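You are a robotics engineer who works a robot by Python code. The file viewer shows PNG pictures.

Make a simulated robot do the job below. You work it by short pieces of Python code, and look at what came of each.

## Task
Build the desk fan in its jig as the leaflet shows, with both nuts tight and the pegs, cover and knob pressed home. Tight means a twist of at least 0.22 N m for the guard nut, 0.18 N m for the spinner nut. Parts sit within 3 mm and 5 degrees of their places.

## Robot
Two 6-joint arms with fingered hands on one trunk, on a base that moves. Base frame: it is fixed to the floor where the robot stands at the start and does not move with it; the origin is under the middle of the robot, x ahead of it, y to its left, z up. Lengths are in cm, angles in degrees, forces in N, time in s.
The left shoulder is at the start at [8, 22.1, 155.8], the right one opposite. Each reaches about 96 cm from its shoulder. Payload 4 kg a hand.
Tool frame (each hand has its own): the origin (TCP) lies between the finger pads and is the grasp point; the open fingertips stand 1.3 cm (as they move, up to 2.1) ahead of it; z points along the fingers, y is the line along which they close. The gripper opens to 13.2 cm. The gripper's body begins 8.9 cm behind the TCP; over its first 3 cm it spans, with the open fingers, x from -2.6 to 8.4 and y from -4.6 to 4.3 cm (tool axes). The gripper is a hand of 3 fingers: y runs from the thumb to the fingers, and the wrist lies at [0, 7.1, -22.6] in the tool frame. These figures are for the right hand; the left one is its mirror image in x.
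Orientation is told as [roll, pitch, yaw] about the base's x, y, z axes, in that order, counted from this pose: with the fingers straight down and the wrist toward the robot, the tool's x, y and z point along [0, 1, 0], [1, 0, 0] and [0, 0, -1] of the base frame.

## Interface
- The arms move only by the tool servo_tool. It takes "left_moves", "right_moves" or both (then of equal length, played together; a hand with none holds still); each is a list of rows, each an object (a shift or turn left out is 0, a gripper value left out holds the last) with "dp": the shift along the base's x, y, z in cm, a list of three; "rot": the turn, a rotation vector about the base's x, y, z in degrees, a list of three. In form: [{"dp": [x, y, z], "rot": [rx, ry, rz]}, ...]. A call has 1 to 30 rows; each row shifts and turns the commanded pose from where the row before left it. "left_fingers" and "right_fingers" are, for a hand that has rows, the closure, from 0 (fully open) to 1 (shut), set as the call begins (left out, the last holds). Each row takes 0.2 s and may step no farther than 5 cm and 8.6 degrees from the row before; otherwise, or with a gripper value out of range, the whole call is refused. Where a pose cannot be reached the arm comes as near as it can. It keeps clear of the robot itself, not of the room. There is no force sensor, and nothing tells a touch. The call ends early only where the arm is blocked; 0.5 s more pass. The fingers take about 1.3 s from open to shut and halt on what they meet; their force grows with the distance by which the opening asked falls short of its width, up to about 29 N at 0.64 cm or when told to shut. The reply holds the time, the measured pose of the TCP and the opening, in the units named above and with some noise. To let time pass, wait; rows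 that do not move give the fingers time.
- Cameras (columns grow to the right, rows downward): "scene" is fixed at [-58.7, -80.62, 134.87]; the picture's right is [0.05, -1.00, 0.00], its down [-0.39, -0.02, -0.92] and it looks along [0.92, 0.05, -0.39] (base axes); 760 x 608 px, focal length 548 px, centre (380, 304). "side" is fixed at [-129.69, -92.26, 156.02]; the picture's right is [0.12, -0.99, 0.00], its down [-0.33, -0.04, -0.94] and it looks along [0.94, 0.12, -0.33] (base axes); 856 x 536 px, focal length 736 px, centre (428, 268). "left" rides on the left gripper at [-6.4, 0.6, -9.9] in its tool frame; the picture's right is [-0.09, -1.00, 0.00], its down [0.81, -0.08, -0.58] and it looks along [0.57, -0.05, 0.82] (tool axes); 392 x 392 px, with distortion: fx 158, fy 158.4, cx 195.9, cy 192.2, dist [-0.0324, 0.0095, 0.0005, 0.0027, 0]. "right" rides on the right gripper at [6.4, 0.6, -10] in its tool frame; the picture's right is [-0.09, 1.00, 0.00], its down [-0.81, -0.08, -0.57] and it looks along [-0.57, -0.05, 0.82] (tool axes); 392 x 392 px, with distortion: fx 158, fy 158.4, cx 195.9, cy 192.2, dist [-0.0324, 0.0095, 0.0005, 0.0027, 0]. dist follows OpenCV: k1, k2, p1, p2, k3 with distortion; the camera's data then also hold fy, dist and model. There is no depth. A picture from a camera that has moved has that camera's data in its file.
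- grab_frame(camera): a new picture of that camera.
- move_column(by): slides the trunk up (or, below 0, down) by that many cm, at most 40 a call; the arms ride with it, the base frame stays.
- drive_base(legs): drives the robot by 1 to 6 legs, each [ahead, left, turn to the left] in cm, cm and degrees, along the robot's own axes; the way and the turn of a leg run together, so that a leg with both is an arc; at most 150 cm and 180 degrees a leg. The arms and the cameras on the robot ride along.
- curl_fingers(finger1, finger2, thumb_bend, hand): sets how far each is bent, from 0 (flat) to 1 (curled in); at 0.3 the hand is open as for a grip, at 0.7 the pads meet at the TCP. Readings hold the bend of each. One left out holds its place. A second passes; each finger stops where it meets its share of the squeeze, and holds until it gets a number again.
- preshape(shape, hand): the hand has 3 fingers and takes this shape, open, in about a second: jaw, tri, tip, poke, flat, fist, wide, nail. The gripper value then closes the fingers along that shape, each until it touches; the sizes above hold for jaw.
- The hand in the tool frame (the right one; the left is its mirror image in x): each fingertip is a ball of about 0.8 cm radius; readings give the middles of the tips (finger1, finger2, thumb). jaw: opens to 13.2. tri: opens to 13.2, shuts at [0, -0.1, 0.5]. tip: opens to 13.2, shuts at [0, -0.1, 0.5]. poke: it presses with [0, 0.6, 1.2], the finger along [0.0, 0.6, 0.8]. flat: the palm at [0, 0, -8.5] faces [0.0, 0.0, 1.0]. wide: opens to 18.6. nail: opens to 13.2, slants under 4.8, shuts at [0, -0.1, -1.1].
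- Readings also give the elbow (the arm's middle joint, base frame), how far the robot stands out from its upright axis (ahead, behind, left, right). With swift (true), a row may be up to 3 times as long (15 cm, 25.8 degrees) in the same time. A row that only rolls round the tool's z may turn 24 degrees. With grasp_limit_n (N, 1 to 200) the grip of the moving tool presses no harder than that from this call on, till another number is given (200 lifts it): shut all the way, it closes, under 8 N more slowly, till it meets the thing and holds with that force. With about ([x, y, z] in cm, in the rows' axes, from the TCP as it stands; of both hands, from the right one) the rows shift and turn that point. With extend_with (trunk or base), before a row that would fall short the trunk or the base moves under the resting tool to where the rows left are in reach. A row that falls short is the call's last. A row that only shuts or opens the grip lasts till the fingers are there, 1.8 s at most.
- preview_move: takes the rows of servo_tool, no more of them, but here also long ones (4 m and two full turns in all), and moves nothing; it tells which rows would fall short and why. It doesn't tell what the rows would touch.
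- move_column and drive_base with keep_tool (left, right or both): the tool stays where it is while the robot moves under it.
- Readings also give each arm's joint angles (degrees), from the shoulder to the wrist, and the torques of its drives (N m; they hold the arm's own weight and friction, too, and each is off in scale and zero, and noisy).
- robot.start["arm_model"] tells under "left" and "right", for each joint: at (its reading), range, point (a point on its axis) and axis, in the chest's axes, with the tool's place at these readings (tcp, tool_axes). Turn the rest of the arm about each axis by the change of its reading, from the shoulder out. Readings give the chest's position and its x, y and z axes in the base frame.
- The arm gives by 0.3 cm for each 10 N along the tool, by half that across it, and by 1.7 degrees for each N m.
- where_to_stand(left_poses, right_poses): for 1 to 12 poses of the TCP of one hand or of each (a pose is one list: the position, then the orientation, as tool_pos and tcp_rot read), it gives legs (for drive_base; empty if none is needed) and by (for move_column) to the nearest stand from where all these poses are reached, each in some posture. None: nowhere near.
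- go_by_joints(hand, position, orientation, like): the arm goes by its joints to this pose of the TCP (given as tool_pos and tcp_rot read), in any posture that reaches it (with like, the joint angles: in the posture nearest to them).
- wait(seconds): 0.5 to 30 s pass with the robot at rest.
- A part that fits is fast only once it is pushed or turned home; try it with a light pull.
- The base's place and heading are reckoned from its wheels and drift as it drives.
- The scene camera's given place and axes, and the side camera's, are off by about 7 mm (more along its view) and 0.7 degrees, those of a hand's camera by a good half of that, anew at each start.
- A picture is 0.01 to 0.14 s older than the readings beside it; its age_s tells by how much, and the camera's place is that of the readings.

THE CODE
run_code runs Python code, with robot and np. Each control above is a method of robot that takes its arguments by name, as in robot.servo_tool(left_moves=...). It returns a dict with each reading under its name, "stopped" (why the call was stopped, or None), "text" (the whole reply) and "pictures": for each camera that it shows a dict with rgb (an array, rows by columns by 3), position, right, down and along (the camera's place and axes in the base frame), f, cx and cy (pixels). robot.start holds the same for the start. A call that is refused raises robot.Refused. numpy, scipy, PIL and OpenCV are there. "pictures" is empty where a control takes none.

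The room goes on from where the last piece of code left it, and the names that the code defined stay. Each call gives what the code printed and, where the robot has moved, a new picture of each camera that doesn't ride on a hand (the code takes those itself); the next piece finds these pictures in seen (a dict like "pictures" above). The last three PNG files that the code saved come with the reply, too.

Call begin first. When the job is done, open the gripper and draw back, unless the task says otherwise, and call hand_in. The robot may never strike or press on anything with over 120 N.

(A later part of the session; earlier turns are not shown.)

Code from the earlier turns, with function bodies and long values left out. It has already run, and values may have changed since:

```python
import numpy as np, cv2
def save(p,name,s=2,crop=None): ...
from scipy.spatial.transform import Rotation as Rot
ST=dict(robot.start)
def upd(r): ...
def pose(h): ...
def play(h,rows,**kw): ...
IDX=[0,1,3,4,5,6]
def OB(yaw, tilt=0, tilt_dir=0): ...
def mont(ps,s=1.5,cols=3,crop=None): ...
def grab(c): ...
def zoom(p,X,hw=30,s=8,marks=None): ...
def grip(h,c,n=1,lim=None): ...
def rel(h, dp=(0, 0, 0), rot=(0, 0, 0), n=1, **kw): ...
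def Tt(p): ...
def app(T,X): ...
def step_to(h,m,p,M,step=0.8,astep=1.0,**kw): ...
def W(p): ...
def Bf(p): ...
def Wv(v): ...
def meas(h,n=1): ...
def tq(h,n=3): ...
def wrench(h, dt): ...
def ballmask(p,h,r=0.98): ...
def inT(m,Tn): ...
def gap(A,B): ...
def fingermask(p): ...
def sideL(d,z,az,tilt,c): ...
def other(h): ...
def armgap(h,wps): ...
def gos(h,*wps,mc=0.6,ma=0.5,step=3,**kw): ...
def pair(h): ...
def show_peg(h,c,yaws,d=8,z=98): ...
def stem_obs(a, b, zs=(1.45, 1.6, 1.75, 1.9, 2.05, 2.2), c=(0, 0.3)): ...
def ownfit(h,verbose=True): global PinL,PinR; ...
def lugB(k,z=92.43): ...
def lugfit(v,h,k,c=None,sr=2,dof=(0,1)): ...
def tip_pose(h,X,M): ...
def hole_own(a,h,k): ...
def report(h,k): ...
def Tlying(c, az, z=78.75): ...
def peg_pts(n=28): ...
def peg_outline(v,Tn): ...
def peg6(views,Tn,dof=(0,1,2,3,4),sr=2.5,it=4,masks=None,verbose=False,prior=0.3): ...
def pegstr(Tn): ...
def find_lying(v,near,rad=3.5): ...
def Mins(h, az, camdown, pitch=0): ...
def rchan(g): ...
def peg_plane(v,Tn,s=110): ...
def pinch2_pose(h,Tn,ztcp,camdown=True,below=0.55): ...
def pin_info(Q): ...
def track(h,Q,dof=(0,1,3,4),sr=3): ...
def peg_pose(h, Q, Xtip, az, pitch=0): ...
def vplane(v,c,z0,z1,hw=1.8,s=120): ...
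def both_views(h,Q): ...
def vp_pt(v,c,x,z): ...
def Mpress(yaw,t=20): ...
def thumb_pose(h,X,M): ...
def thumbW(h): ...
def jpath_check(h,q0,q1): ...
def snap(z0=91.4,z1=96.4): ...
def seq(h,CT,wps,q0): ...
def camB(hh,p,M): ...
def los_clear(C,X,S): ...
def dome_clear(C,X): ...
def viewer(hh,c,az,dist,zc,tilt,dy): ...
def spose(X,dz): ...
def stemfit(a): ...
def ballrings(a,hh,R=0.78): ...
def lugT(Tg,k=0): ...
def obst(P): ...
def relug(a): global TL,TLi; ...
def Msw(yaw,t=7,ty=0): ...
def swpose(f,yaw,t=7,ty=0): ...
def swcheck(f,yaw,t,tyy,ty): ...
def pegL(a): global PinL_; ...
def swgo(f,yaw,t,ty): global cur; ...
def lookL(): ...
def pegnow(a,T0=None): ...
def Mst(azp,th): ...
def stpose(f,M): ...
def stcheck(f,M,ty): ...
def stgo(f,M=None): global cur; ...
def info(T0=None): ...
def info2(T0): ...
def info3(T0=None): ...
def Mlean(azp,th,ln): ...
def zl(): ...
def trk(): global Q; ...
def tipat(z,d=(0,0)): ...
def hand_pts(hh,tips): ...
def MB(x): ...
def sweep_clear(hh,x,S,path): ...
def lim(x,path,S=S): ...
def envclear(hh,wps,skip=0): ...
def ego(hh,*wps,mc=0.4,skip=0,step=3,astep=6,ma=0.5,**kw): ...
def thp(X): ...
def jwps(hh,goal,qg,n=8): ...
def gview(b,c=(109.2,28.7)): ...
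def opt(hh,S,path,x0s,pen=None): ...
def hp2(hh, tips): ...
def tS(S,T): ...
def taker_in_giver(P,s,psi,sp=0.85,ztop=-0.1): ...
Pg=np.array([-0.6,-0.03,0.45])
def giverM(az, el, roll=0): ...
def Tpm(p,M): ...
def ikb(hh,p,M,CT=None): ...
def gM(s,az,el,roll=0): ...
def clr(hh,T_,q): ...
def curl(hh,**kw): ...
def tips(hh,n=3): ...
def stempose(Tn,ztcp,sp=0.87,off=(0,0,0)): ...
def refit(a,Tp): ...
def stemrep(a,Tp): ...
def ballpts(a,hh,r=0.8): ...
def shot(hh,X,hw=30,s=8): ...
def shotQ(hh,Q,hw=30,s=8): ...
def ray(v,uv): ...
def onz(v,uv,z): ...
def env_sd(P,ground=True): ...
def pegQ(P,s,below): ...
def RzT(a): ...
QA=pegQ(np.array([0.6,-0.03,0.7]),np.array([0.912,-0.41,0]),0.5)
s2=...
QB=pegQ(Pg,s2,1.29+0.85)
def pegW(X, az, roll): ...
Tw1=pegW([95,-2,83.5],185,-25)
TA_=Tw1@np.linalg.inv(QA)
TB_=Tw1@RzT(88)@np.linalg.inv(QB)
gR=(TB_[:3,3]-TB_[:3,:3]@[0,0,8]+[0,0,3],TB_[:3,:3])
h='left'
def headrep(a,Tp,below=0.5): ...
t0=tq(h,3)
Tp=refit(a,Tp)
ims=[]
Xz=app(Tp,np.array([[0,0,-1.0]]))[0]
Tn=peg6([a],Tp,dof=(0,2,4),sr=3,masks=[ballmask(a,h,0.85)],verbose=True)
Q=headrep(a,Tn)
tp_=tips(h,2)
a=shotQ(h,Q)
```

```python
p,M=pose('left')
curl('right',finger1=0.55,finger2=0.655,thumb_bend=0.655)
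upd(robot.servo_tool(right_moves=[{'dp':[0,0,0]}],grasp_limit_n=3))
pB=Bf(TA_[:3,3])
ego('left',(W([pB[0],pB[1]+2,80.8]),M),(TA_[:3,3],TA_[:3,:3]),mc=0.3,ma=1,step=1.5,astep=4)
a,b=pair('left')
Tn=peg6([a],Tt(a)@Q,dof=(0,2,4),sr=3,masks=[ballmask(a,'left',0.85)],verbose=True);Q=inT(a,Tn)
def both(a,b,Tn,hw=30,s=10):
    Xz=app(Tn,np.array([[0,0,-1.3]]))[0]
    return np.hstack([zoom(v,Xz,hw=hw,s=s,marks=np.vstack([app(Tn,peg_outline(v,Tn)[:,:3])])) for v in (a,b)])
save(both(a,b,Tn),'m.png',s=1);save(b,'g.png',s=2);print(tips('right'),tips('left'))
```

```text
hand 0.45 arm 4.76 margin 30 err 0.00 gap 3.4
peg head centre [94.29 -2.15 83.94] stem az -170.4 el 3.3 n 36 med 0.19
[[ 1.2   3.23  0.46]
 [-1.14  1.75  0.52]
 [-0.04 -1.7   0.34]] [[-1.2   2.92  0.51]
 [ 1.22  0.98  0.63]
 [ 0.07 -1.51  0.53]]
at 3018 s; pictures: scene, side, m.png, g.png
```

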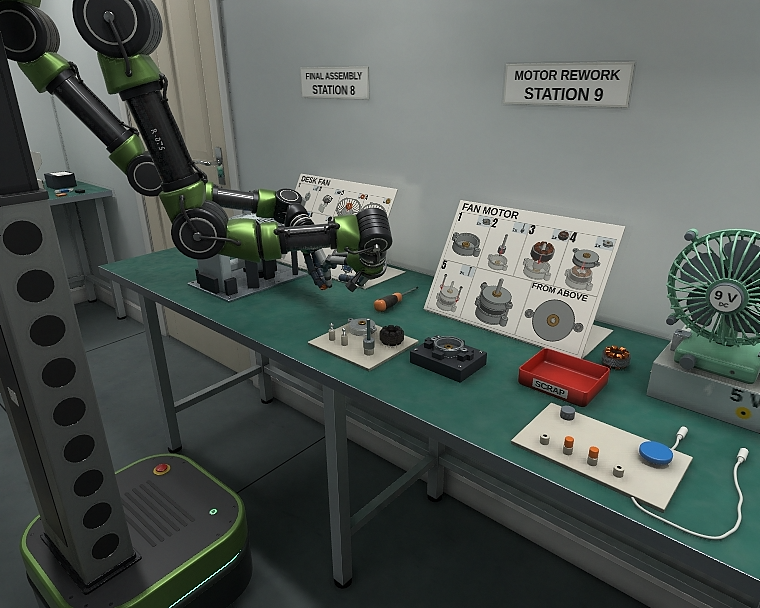

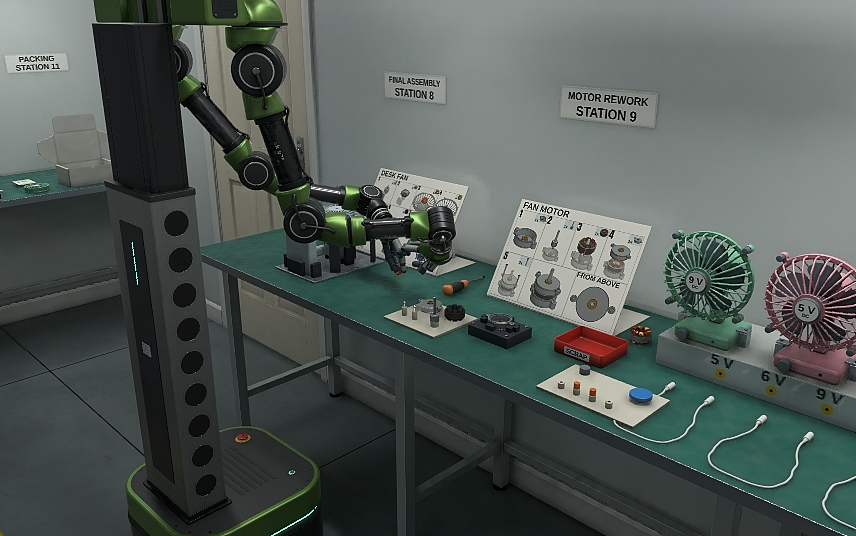

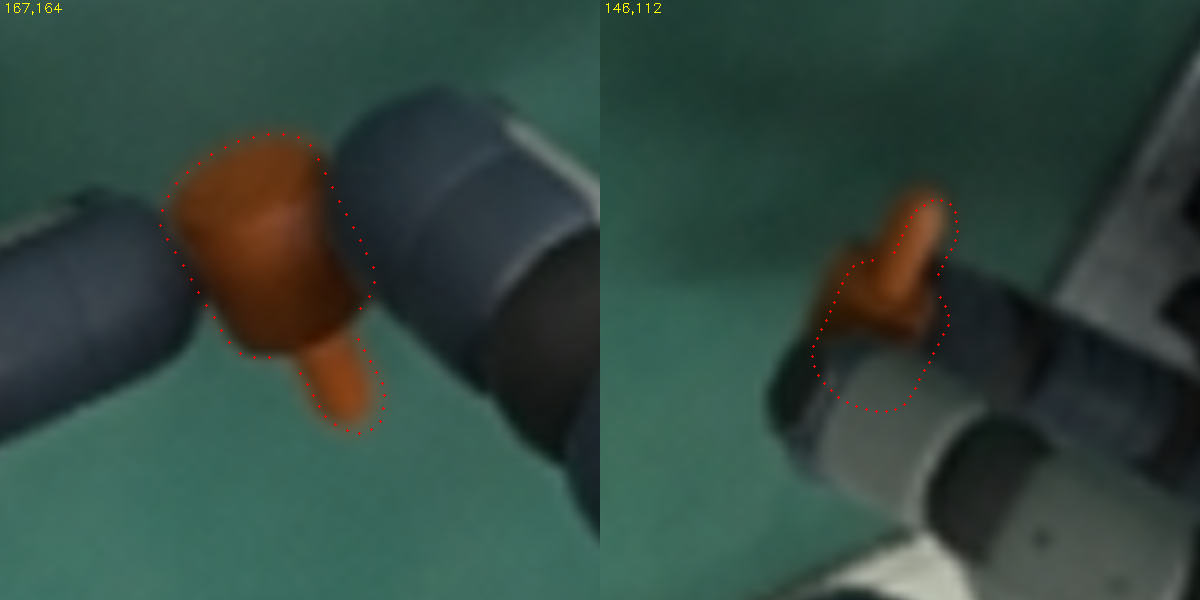

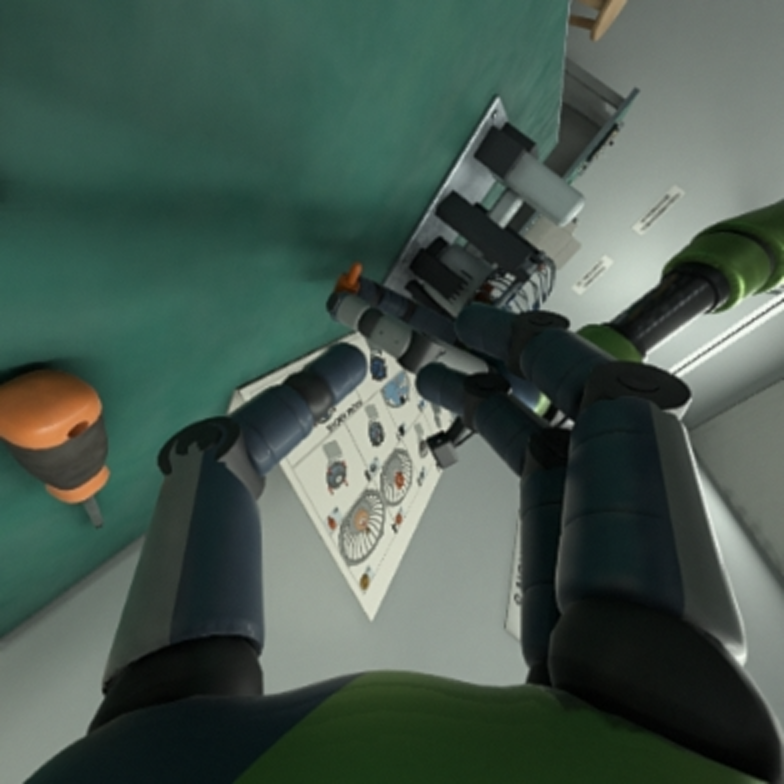

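```python
def ring(v,C,r=0.8):
    d=C-v['position'];d/=np.linalg.norm(d);e1=np.cross(d,[0,0,1.]);e1/=np.linalg.norm(e1);e2=np.cross(d,e1)
    return np.array([C+r*(np.cos(t)*e1+np.sin(t)*e2) for t in np.arange(0,6.28,0.25)])
def ballsW(v): return app(Tt(v),np.array(ST[v['h']+'_fingertips']))
def both(a,b,Tn,hw=35,s=10,off=np.zeros(3)):
    Xz=app(Tn,np.array([[0,0,-1.6]]))[0];out=[]
    for v,o in((a,b),(b,a)):
        m=[app(Tn,peg_outline(v,Tn)[:,:3])]+[ring(v,C) for C in np.vstack([ballsW(v),ballsW(o)])]
        out.append(zoom(v,Xz,hw=hw,s=s,marks=np.vstack(m)))
    return np.hstack(out)
def Btarget(Tn,a):
    # right-hand pose for the stem pinch, 88 deg round the peg from the holder
    T=Tn.copy();y=a['tM'][:,2]-T[:3,2]*(a['tM'][:,2]@T[:3,2]);y/=np.linalg.norm(y);T[:3,1]=y;T[:3,0]=np.cross(y,T[:3,2]);return T@RzT(88)@np.linalg.inv(QB)
Tn=peg6([a,b],Tn,dof=(0,1,2,3,4),sr=3,masks=[ballmask(a,'left',0.85),ballmask(b,'right',0.85)],verbose=True)
TB_=Btarget(Tn,a)
def gapnow(TB,o=None):
    return gap(tS(hp2('left',ST['left_fingertips']),Tpm(*pose('left'))),tS(hp2('right',ST['right_fingertips']),TB))
for d in (5,3.5,2.5,1.5,0.7,0): print(d,round(gapnow(TB_@Tpm([0,0,-d],np.eye(3))),2))
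T_=TB_@Tpm([0,0,-2.5],np.eye(3))
ego('right',(T_[:3,3],T_[:3,:3]),mc=1,ma=-1,step=1.5,astep=4)
a,b=pair('left')
Tn=peg6([a,b],Tn,dof=(0,1,2,3,4),sr=3,masks=[ballmask(a,'left',0.85),ballmask(b,'right',0.85)],verbose=True)
save(both(a,b,Tn,hw=45,s=9),'m.png',s=1)
```

```text
peg head centre [94.22 -2.18 83.75] stem az -171.0 el 2.7 n 78 med 0.26
5 1.09
3.5 0.31
2.5 0.14
1.5 0.25
0.7 0.35
0 0.28
hand 3.14 arm 7.36 margin 22 err 0.00 gap -0.5
peg head centre [94.2  -2.21 83.74] stem az -172.3 el 3.1 n 78 med 0.2
at 3020 s; pictures: scene, side, m.png
```

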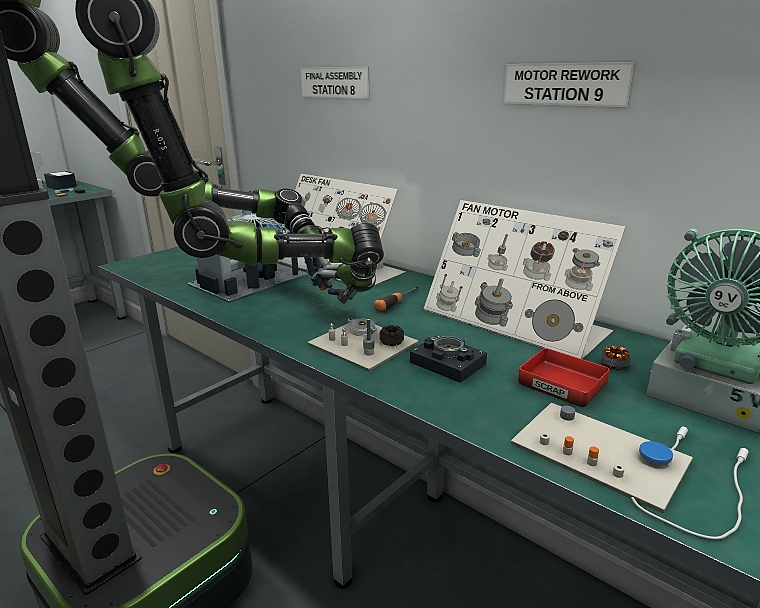

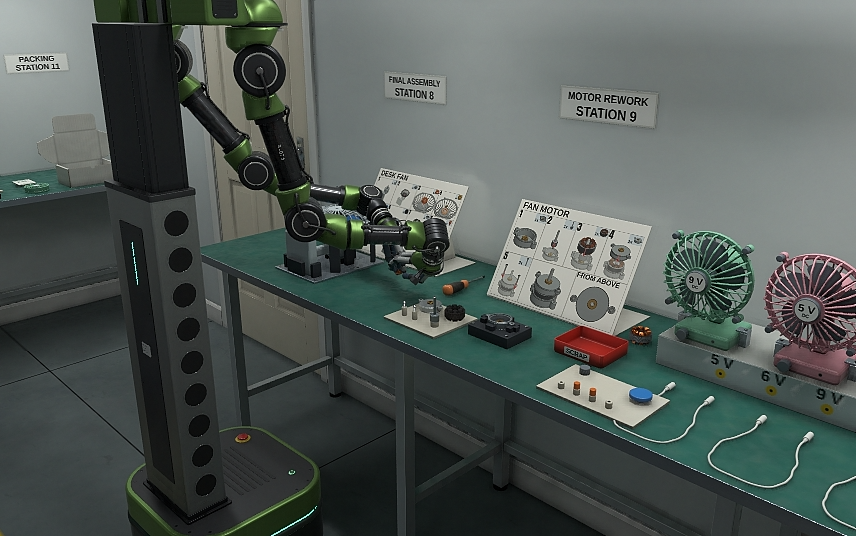

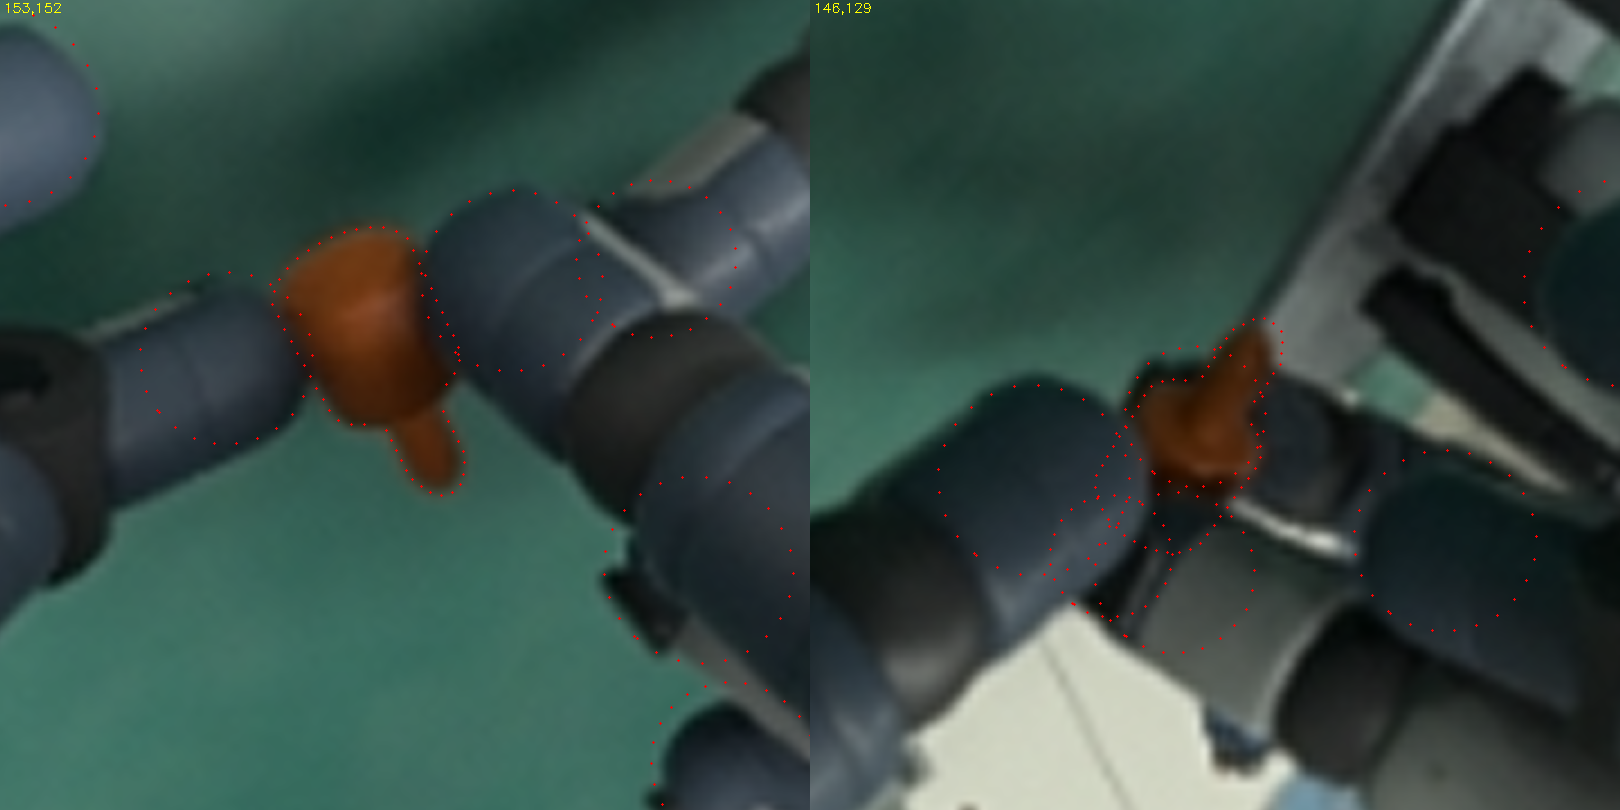

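```python
def repB(b,Tn):
    Qb=inT(b,Tn);print('stem pinch pt in right tool',app(Qb,np.array([[0,0,-2.14]]))[0].round(2),'dir',-Qb[:3,2].round(2))
outs=[]
for d in (1.0,-0.05):
    TB_=Btarget(Tn,a);T_=TB_@Tpm([0.03,-0.08,-d],np.eye(3))
    step_to('right',b,T_[:3,3],T_[:3,:3],step=0.4)
    a,b=pair('left')
    Tn=peg6([a,b],Tn,dof=(0,1,2,3,4),sr=2.5,masks=[ballmask(a,'left',0.85),ballmask(b,'right',0.85)],verbose=True);repB(b,Tn)
    outs.append(both(a,b,Tn,hw=40,s=9))
save(np.vstack(outs),'m.png',s=1)
```

```text
peg head centre [94.21 -2.2  83.79] stem az -171.5 el 0.4 n 72 med 0.21
stem pinch pt in right tool [-0.74  0.01  1.47] dir [ 0.85  0.5  -0.16]
peg head centre [94.22 -2.21 83.75] stem az -171.7 el 2.6 n 75 med 0.3
stem pinch pt in right tool [-0.65 -0.01  0.38] dir [ 0.8   0.57 -0.19]
at 3023 s; pictures: scene, side, m.png
```

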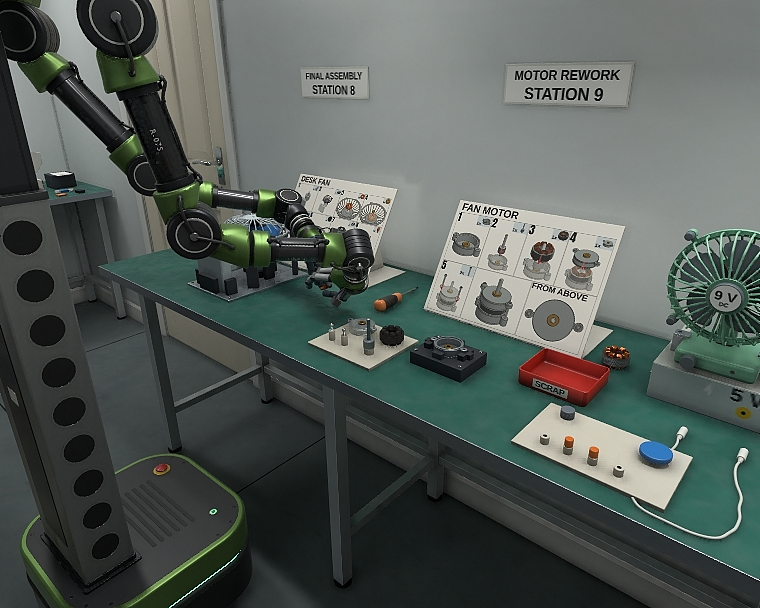

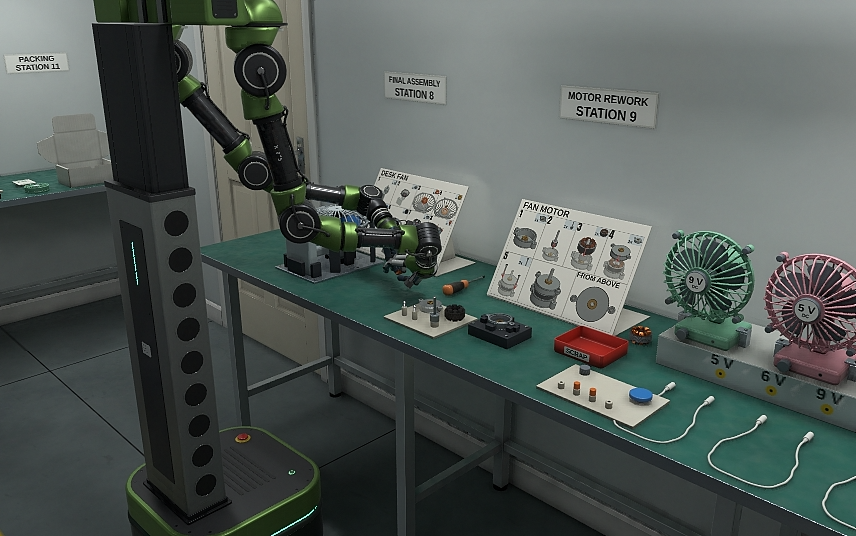

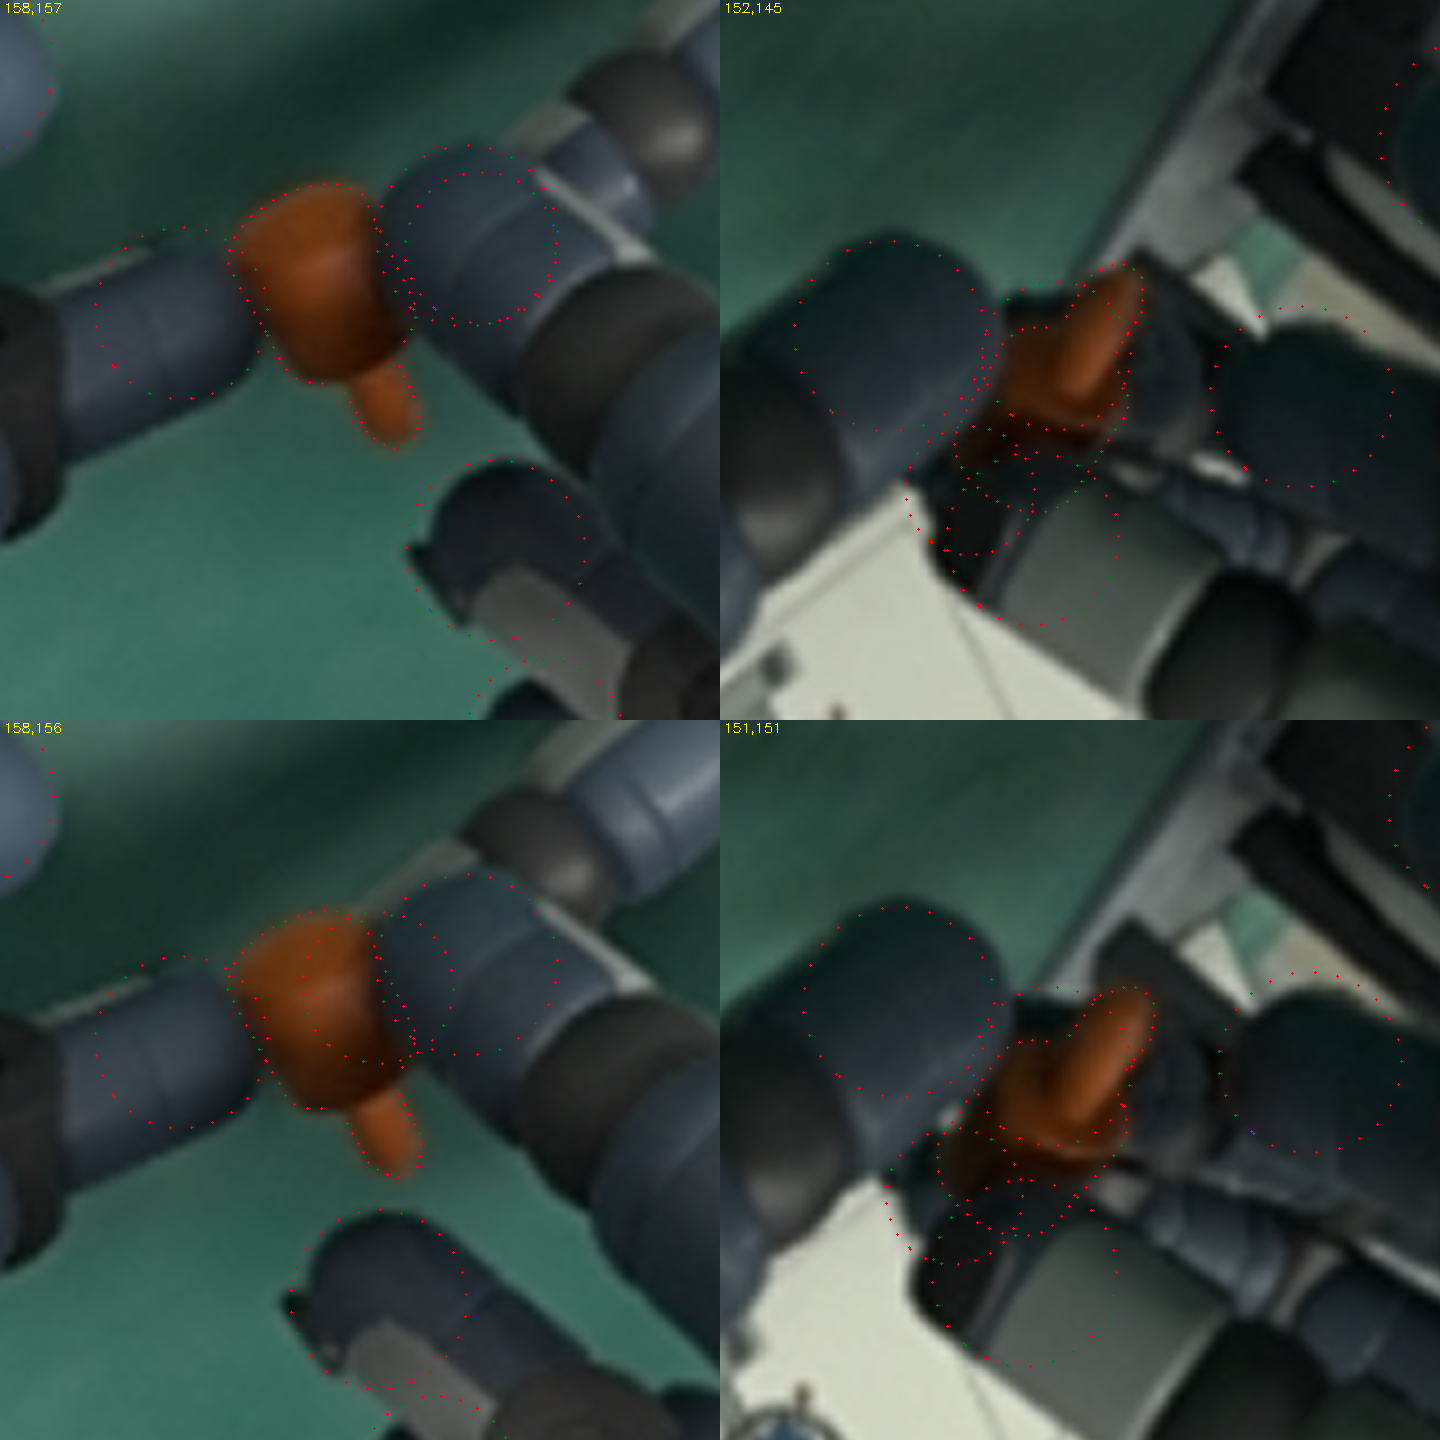

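```python
outs=[]
for f2,tb in((0.685,0.685),(0.699,0.697),(0.714,0.71)):
    curl('right',finger2=f2,thumb_bend=tb);tp_=tips('right',2);print(tp_[1],tp_[2],np.linalg.norm(tp_[1]-tp_[2]).round(2))
    a,b=pair('left');Xz=app(Tn,np.array([[0,0,-1.6]]))[0];outs.append(np.vstack([zoom(v,Xz,hw=30,s=9) for v in(a,b)]))
save(np.hstack(outs),'m.png',s=1);print(tips('left'))
```

```text
[-1.18  1.16  0.5 ] [-0.06 -1.32  0.37] 2.72
[-1.15  1.    0.54] [ 0.   -1.11  0.36] 2.41
[-1.21  0.58  0.37] [-0.03 -0.91  0.27] 1.9
[[-1.2   2.92  0.51]
 [ 1.22  0.98  0.63]
 [ 0.07 -1.51  0.53]]
at 3033 s; pictures: scene, side, m.png
```

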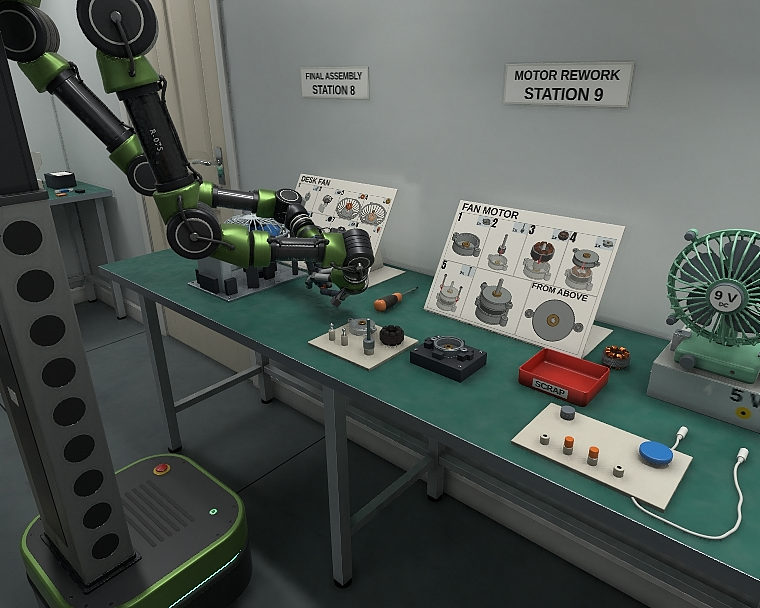

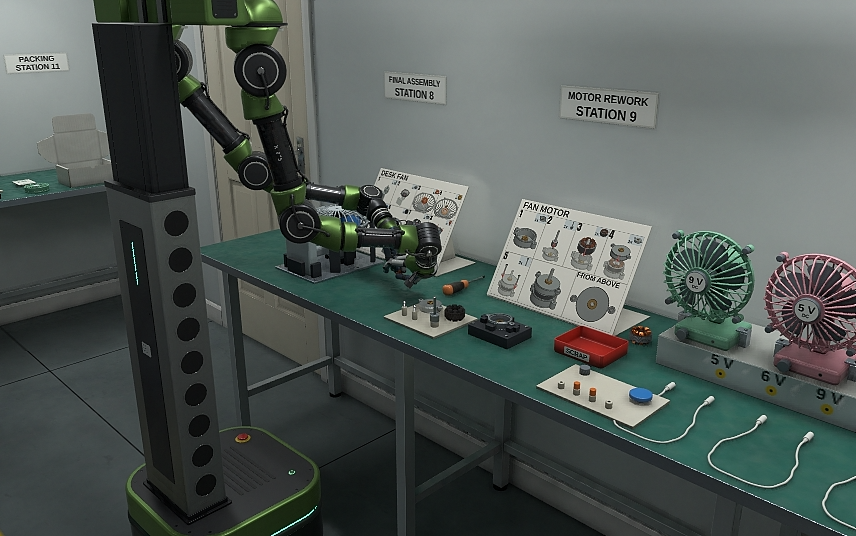

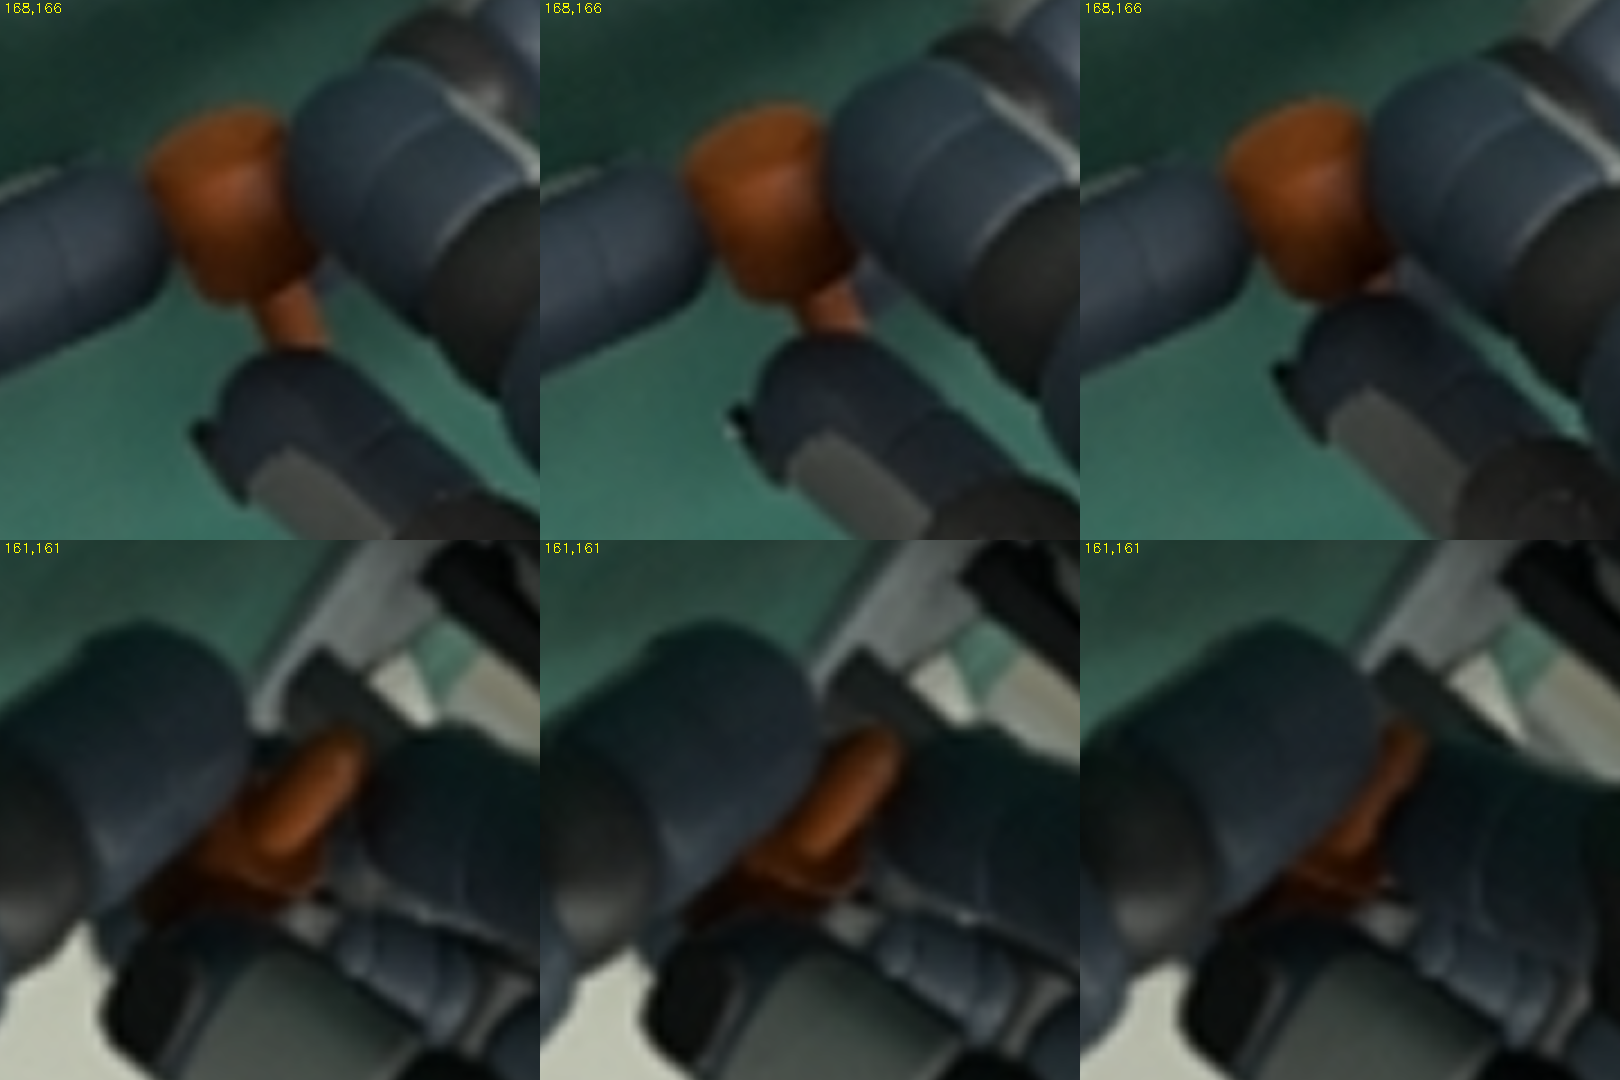

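```python
outs=[]
def two(hw=30,s=9):
    a,b=pair('left');outs.append(np.vstack([zoom(v,Xz,hw=hw,s=s) for v in(a,b)]));return a,b
curl('left',finger2=0.655,thumb_bend=0.655);a,b=two();print(tips('left',1),tips('right',1))
curl('left',finger2=0.64,thumb_bend=0.64)
s_=Tn[:3,2];M=pose('left')[1]
play('left',[{'dp':(0.25*s_-0.2*M[:,2]).tolist()}]*4)
a,b=two()
play('left',[{'dp':(0.3*s_-0.8*M[:,2]).tolist()}]*5)
a,b=two();print(tips('right',2))
save(np.hstack(outs),'m.png',s=1)
```

```text
[[-1.2   2.92  0.51]
 [ 1.23  1.69  0.58]
 [ 0.05 -1.74  0.47]] [[ 1.2   3.23  0.46]
 [-1.21  0.58  0.37]
 [-0.03 -0.91  0.27]]
[[ 1.2   3.23  0.46]
 [-1.21  0.58  0.37]
 [-0.03 -0.91  0.27]]
at 3041 s; pictures: scene, side, m.png
```

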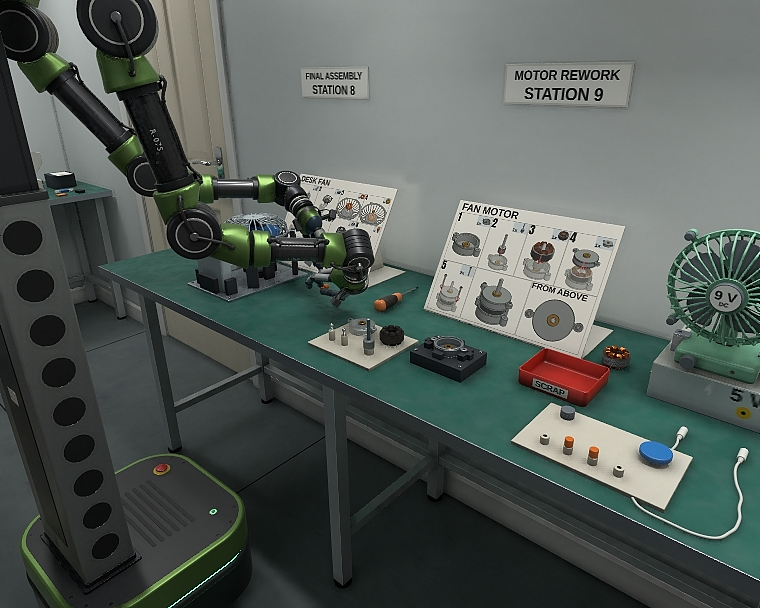

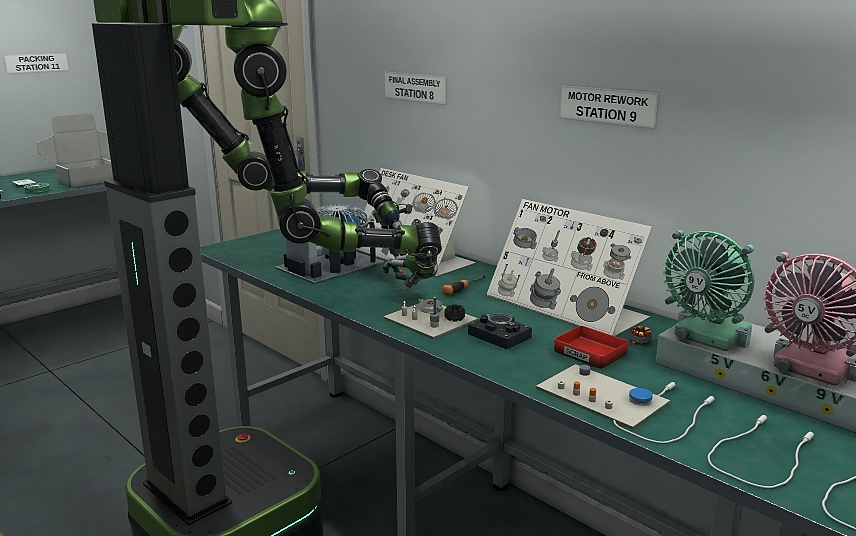

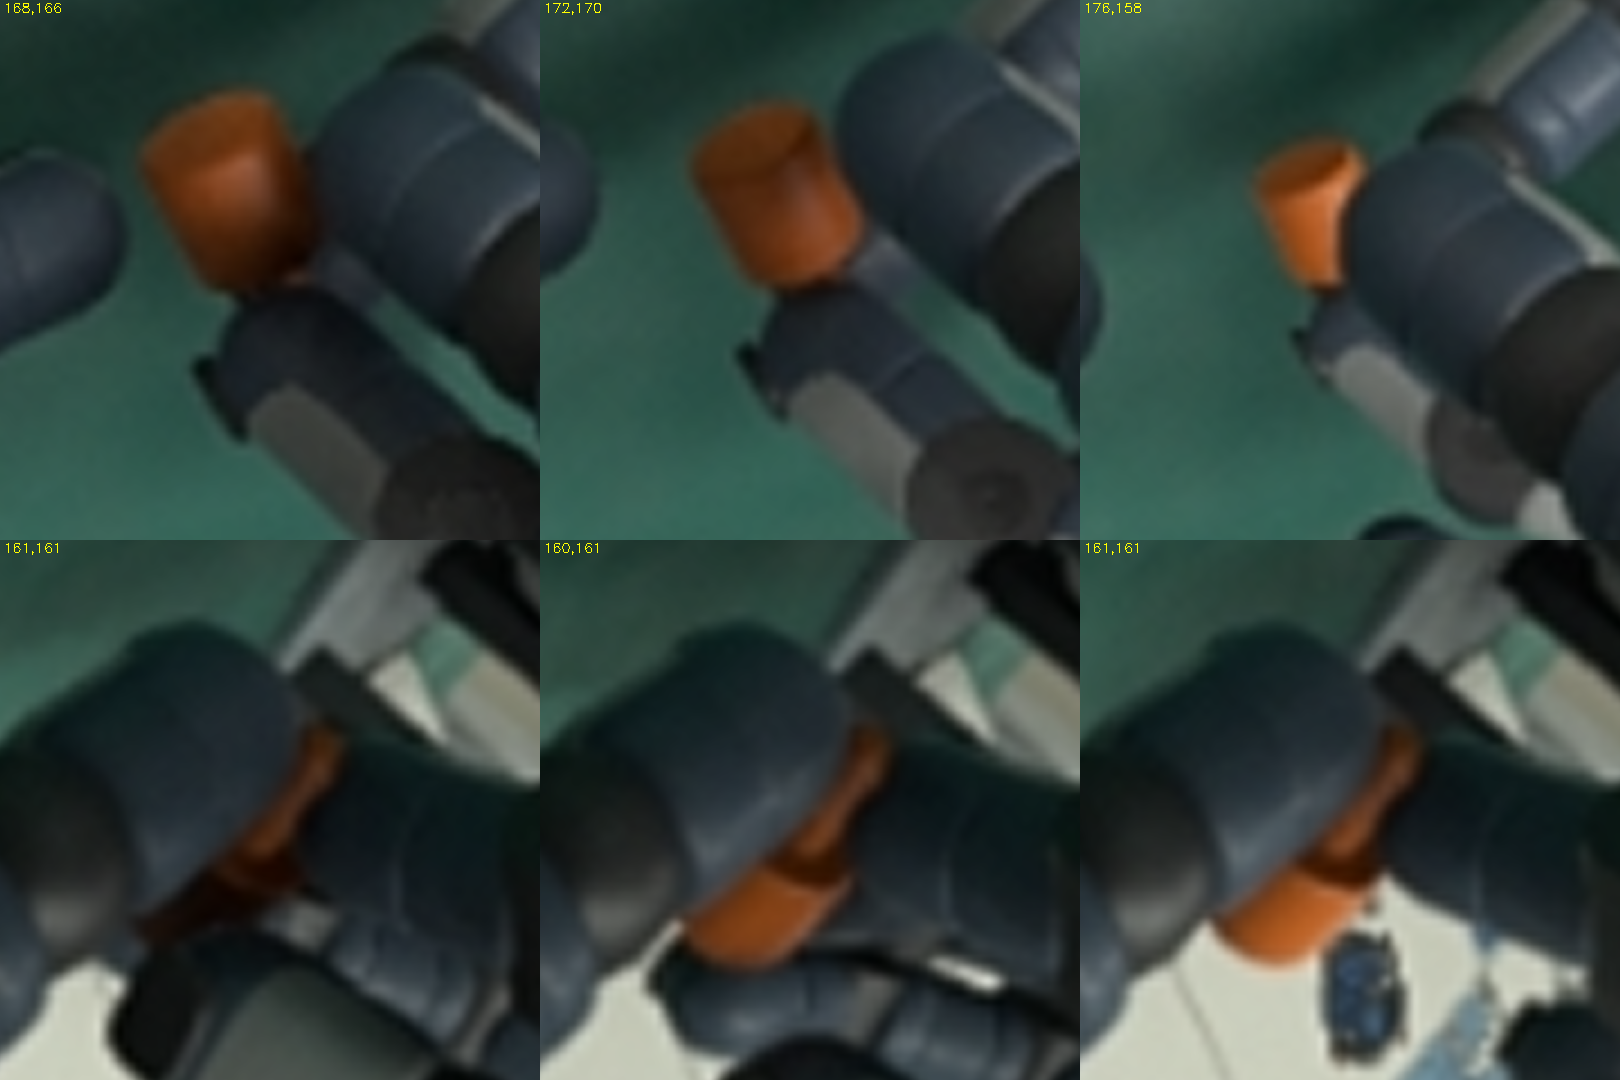

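```python
Tn=peg6([a,b],Tn,dof=(0,1,2,3,4),sr=2.5,masks=[ballmask(a,'left',0.85),ballmask(b,'right',0.85)],verbose=True);repB(b,Tn);QBm=inT(b,Tn)
Xh=np.array([92,3,86.5]);Mg=gM(s2,68,63);Tg=Tpm(W(Xh)-Mg@Pg,Mg);Tk=Tg@taker_in_giver(Pg,s2,0)
qgR=ikb('right',Tg[:3,3],Mg)[0];qgL=ikb('left',Tk[:3,3],Tk[:3,:3])[0];print(qgR,qgL,clr('right',Tg,qgR),clr('left',Tk,qgL))
gLw=(Tk[:3,3]-Tk[:3,:3]@[0,0,18]+Wv([0,5,0]),Tk[:3,:3]);print(Bf(gLw[0]))
p,M=pose('left')
ego('left',(p+Wv([0,4,7]),M),gLw,mc=1.5,ma=0)
wR=jwps('right',(Tg[:3,3],Mg),qgR,n=20);print([Bf(x[0]).round(0).tolist() for x in wR]);print(envclear('right',wR),armgap('right',wR))
wR2=[(x[0]*0+pose('right')[0]+(Tg[:3,3]-pose('right')[0])*(i+1)/len(wR)+[0,0,2*np.sin(np.pi*(i+1)/len(wR))],x[1]) for i,x in enumerate(wR)];print(envclear('right',wR2),armgap('right',wR2))
```

```text
peg head centre [94.35 -2.2  83.76] stem az -176.0 el 4.3 n 50 med 0.11
stem pinch pt in right tool [-0.81 -0.    0.48] dir [ 0.77  0.62 -0.13]
[ 32.732  -5.304   0.     75.568  99.975 -70.511 118.783] [-27.5    25.45    0.     57.774  72.696 -82.724  85.26 ] 1.9156331293944175 2.677788523403893
[ 95.845  17.516 103.734]
hand 5.86 arm 7.57 margin 10 err 0.00 gap 5.7
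[[94.0, -2.0, 86.0], [96.0, -1.0, 87.0], [98.0, -2.0, 89.0], [99.0, -2.0, 90.0], [101.0, -4.0, 90.0], [102.0, -5.0, 91.0], [103.0, -6.0, 90.0], [104.0, -8.0, 90.0], [104.0, -9.0, 89.0], [103.0, -10.0, 87.0], [103.0, -10.0, 86.0], [102.0, -10.0, 84.0], [101.0, -10.0, 83.0], [99.0, -8.0, 82.0], [98.0, -7.0, 81.0], [96.0, -5.0, 81.0], [95.0, -3.0, 81.0], [94.0, -1.0, 82.0], [93.0, 1.0, 84.0], [92.0, 2.0, 86.0]]
(-0.59, 1.92, 36, 0.0) 18.955092262286882
(-0.06, -0.5, 32, 0.0) 16.057770230686497
at 3044 s; pictures: scene, side
```

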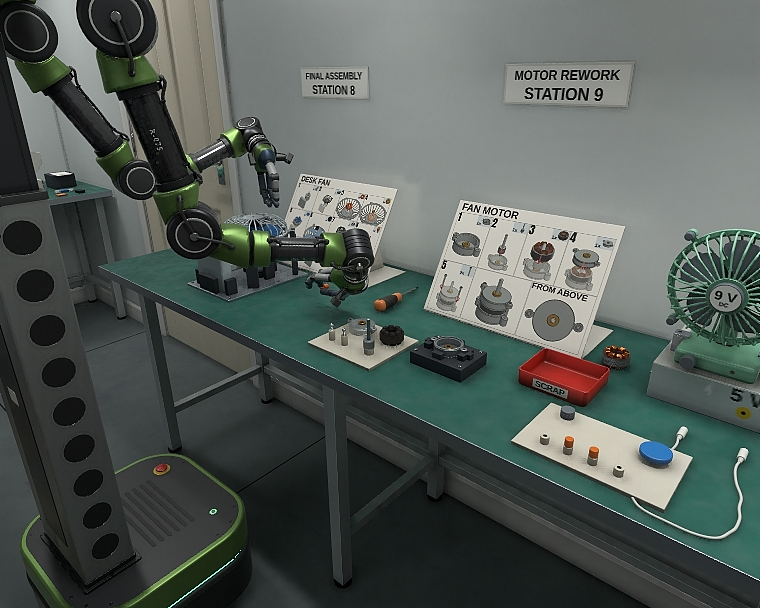

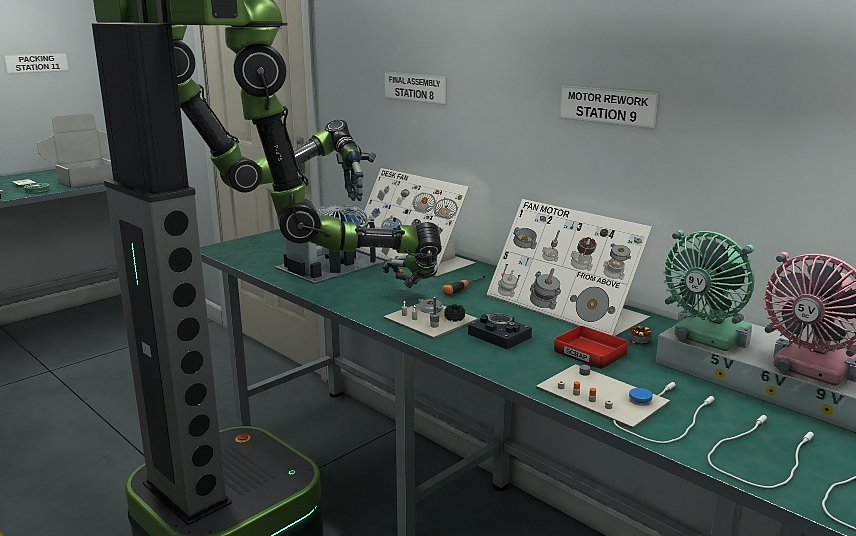

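```python
n_=len(wR);wR3=[(x[0]+Wv([-2*np.sin(np.pi*(i+1)/n_),4*np.sin(np.pi*(i+1)/n_),4*np.sin(np.pi*np.clip(((i+1)/n_-0.35)/0.65,0,1))]),x[1]) for i,x in enumerate(wR)]
ego('right',*wR3,mc=1.5,ma=3,step=2,astep=6)
a,b=pair('left');print(tips('right',1))
Tn=Tt(b)@QBm;Xz=app(Tn,np.array([[0,0,-1.3]]))[0]
save(both(a,b,Tn),'m.png',s=1)
```

```text
hand 2.12 arm 1.92 margin 36 err 0.00 gap 17.2
[[ 1.2   3.23  0.46]
 [-1.21  0.58  0.37]
 [-0.03 -0.91  0.27]]
at 3058 s; pictures: scene, side, m.png
```

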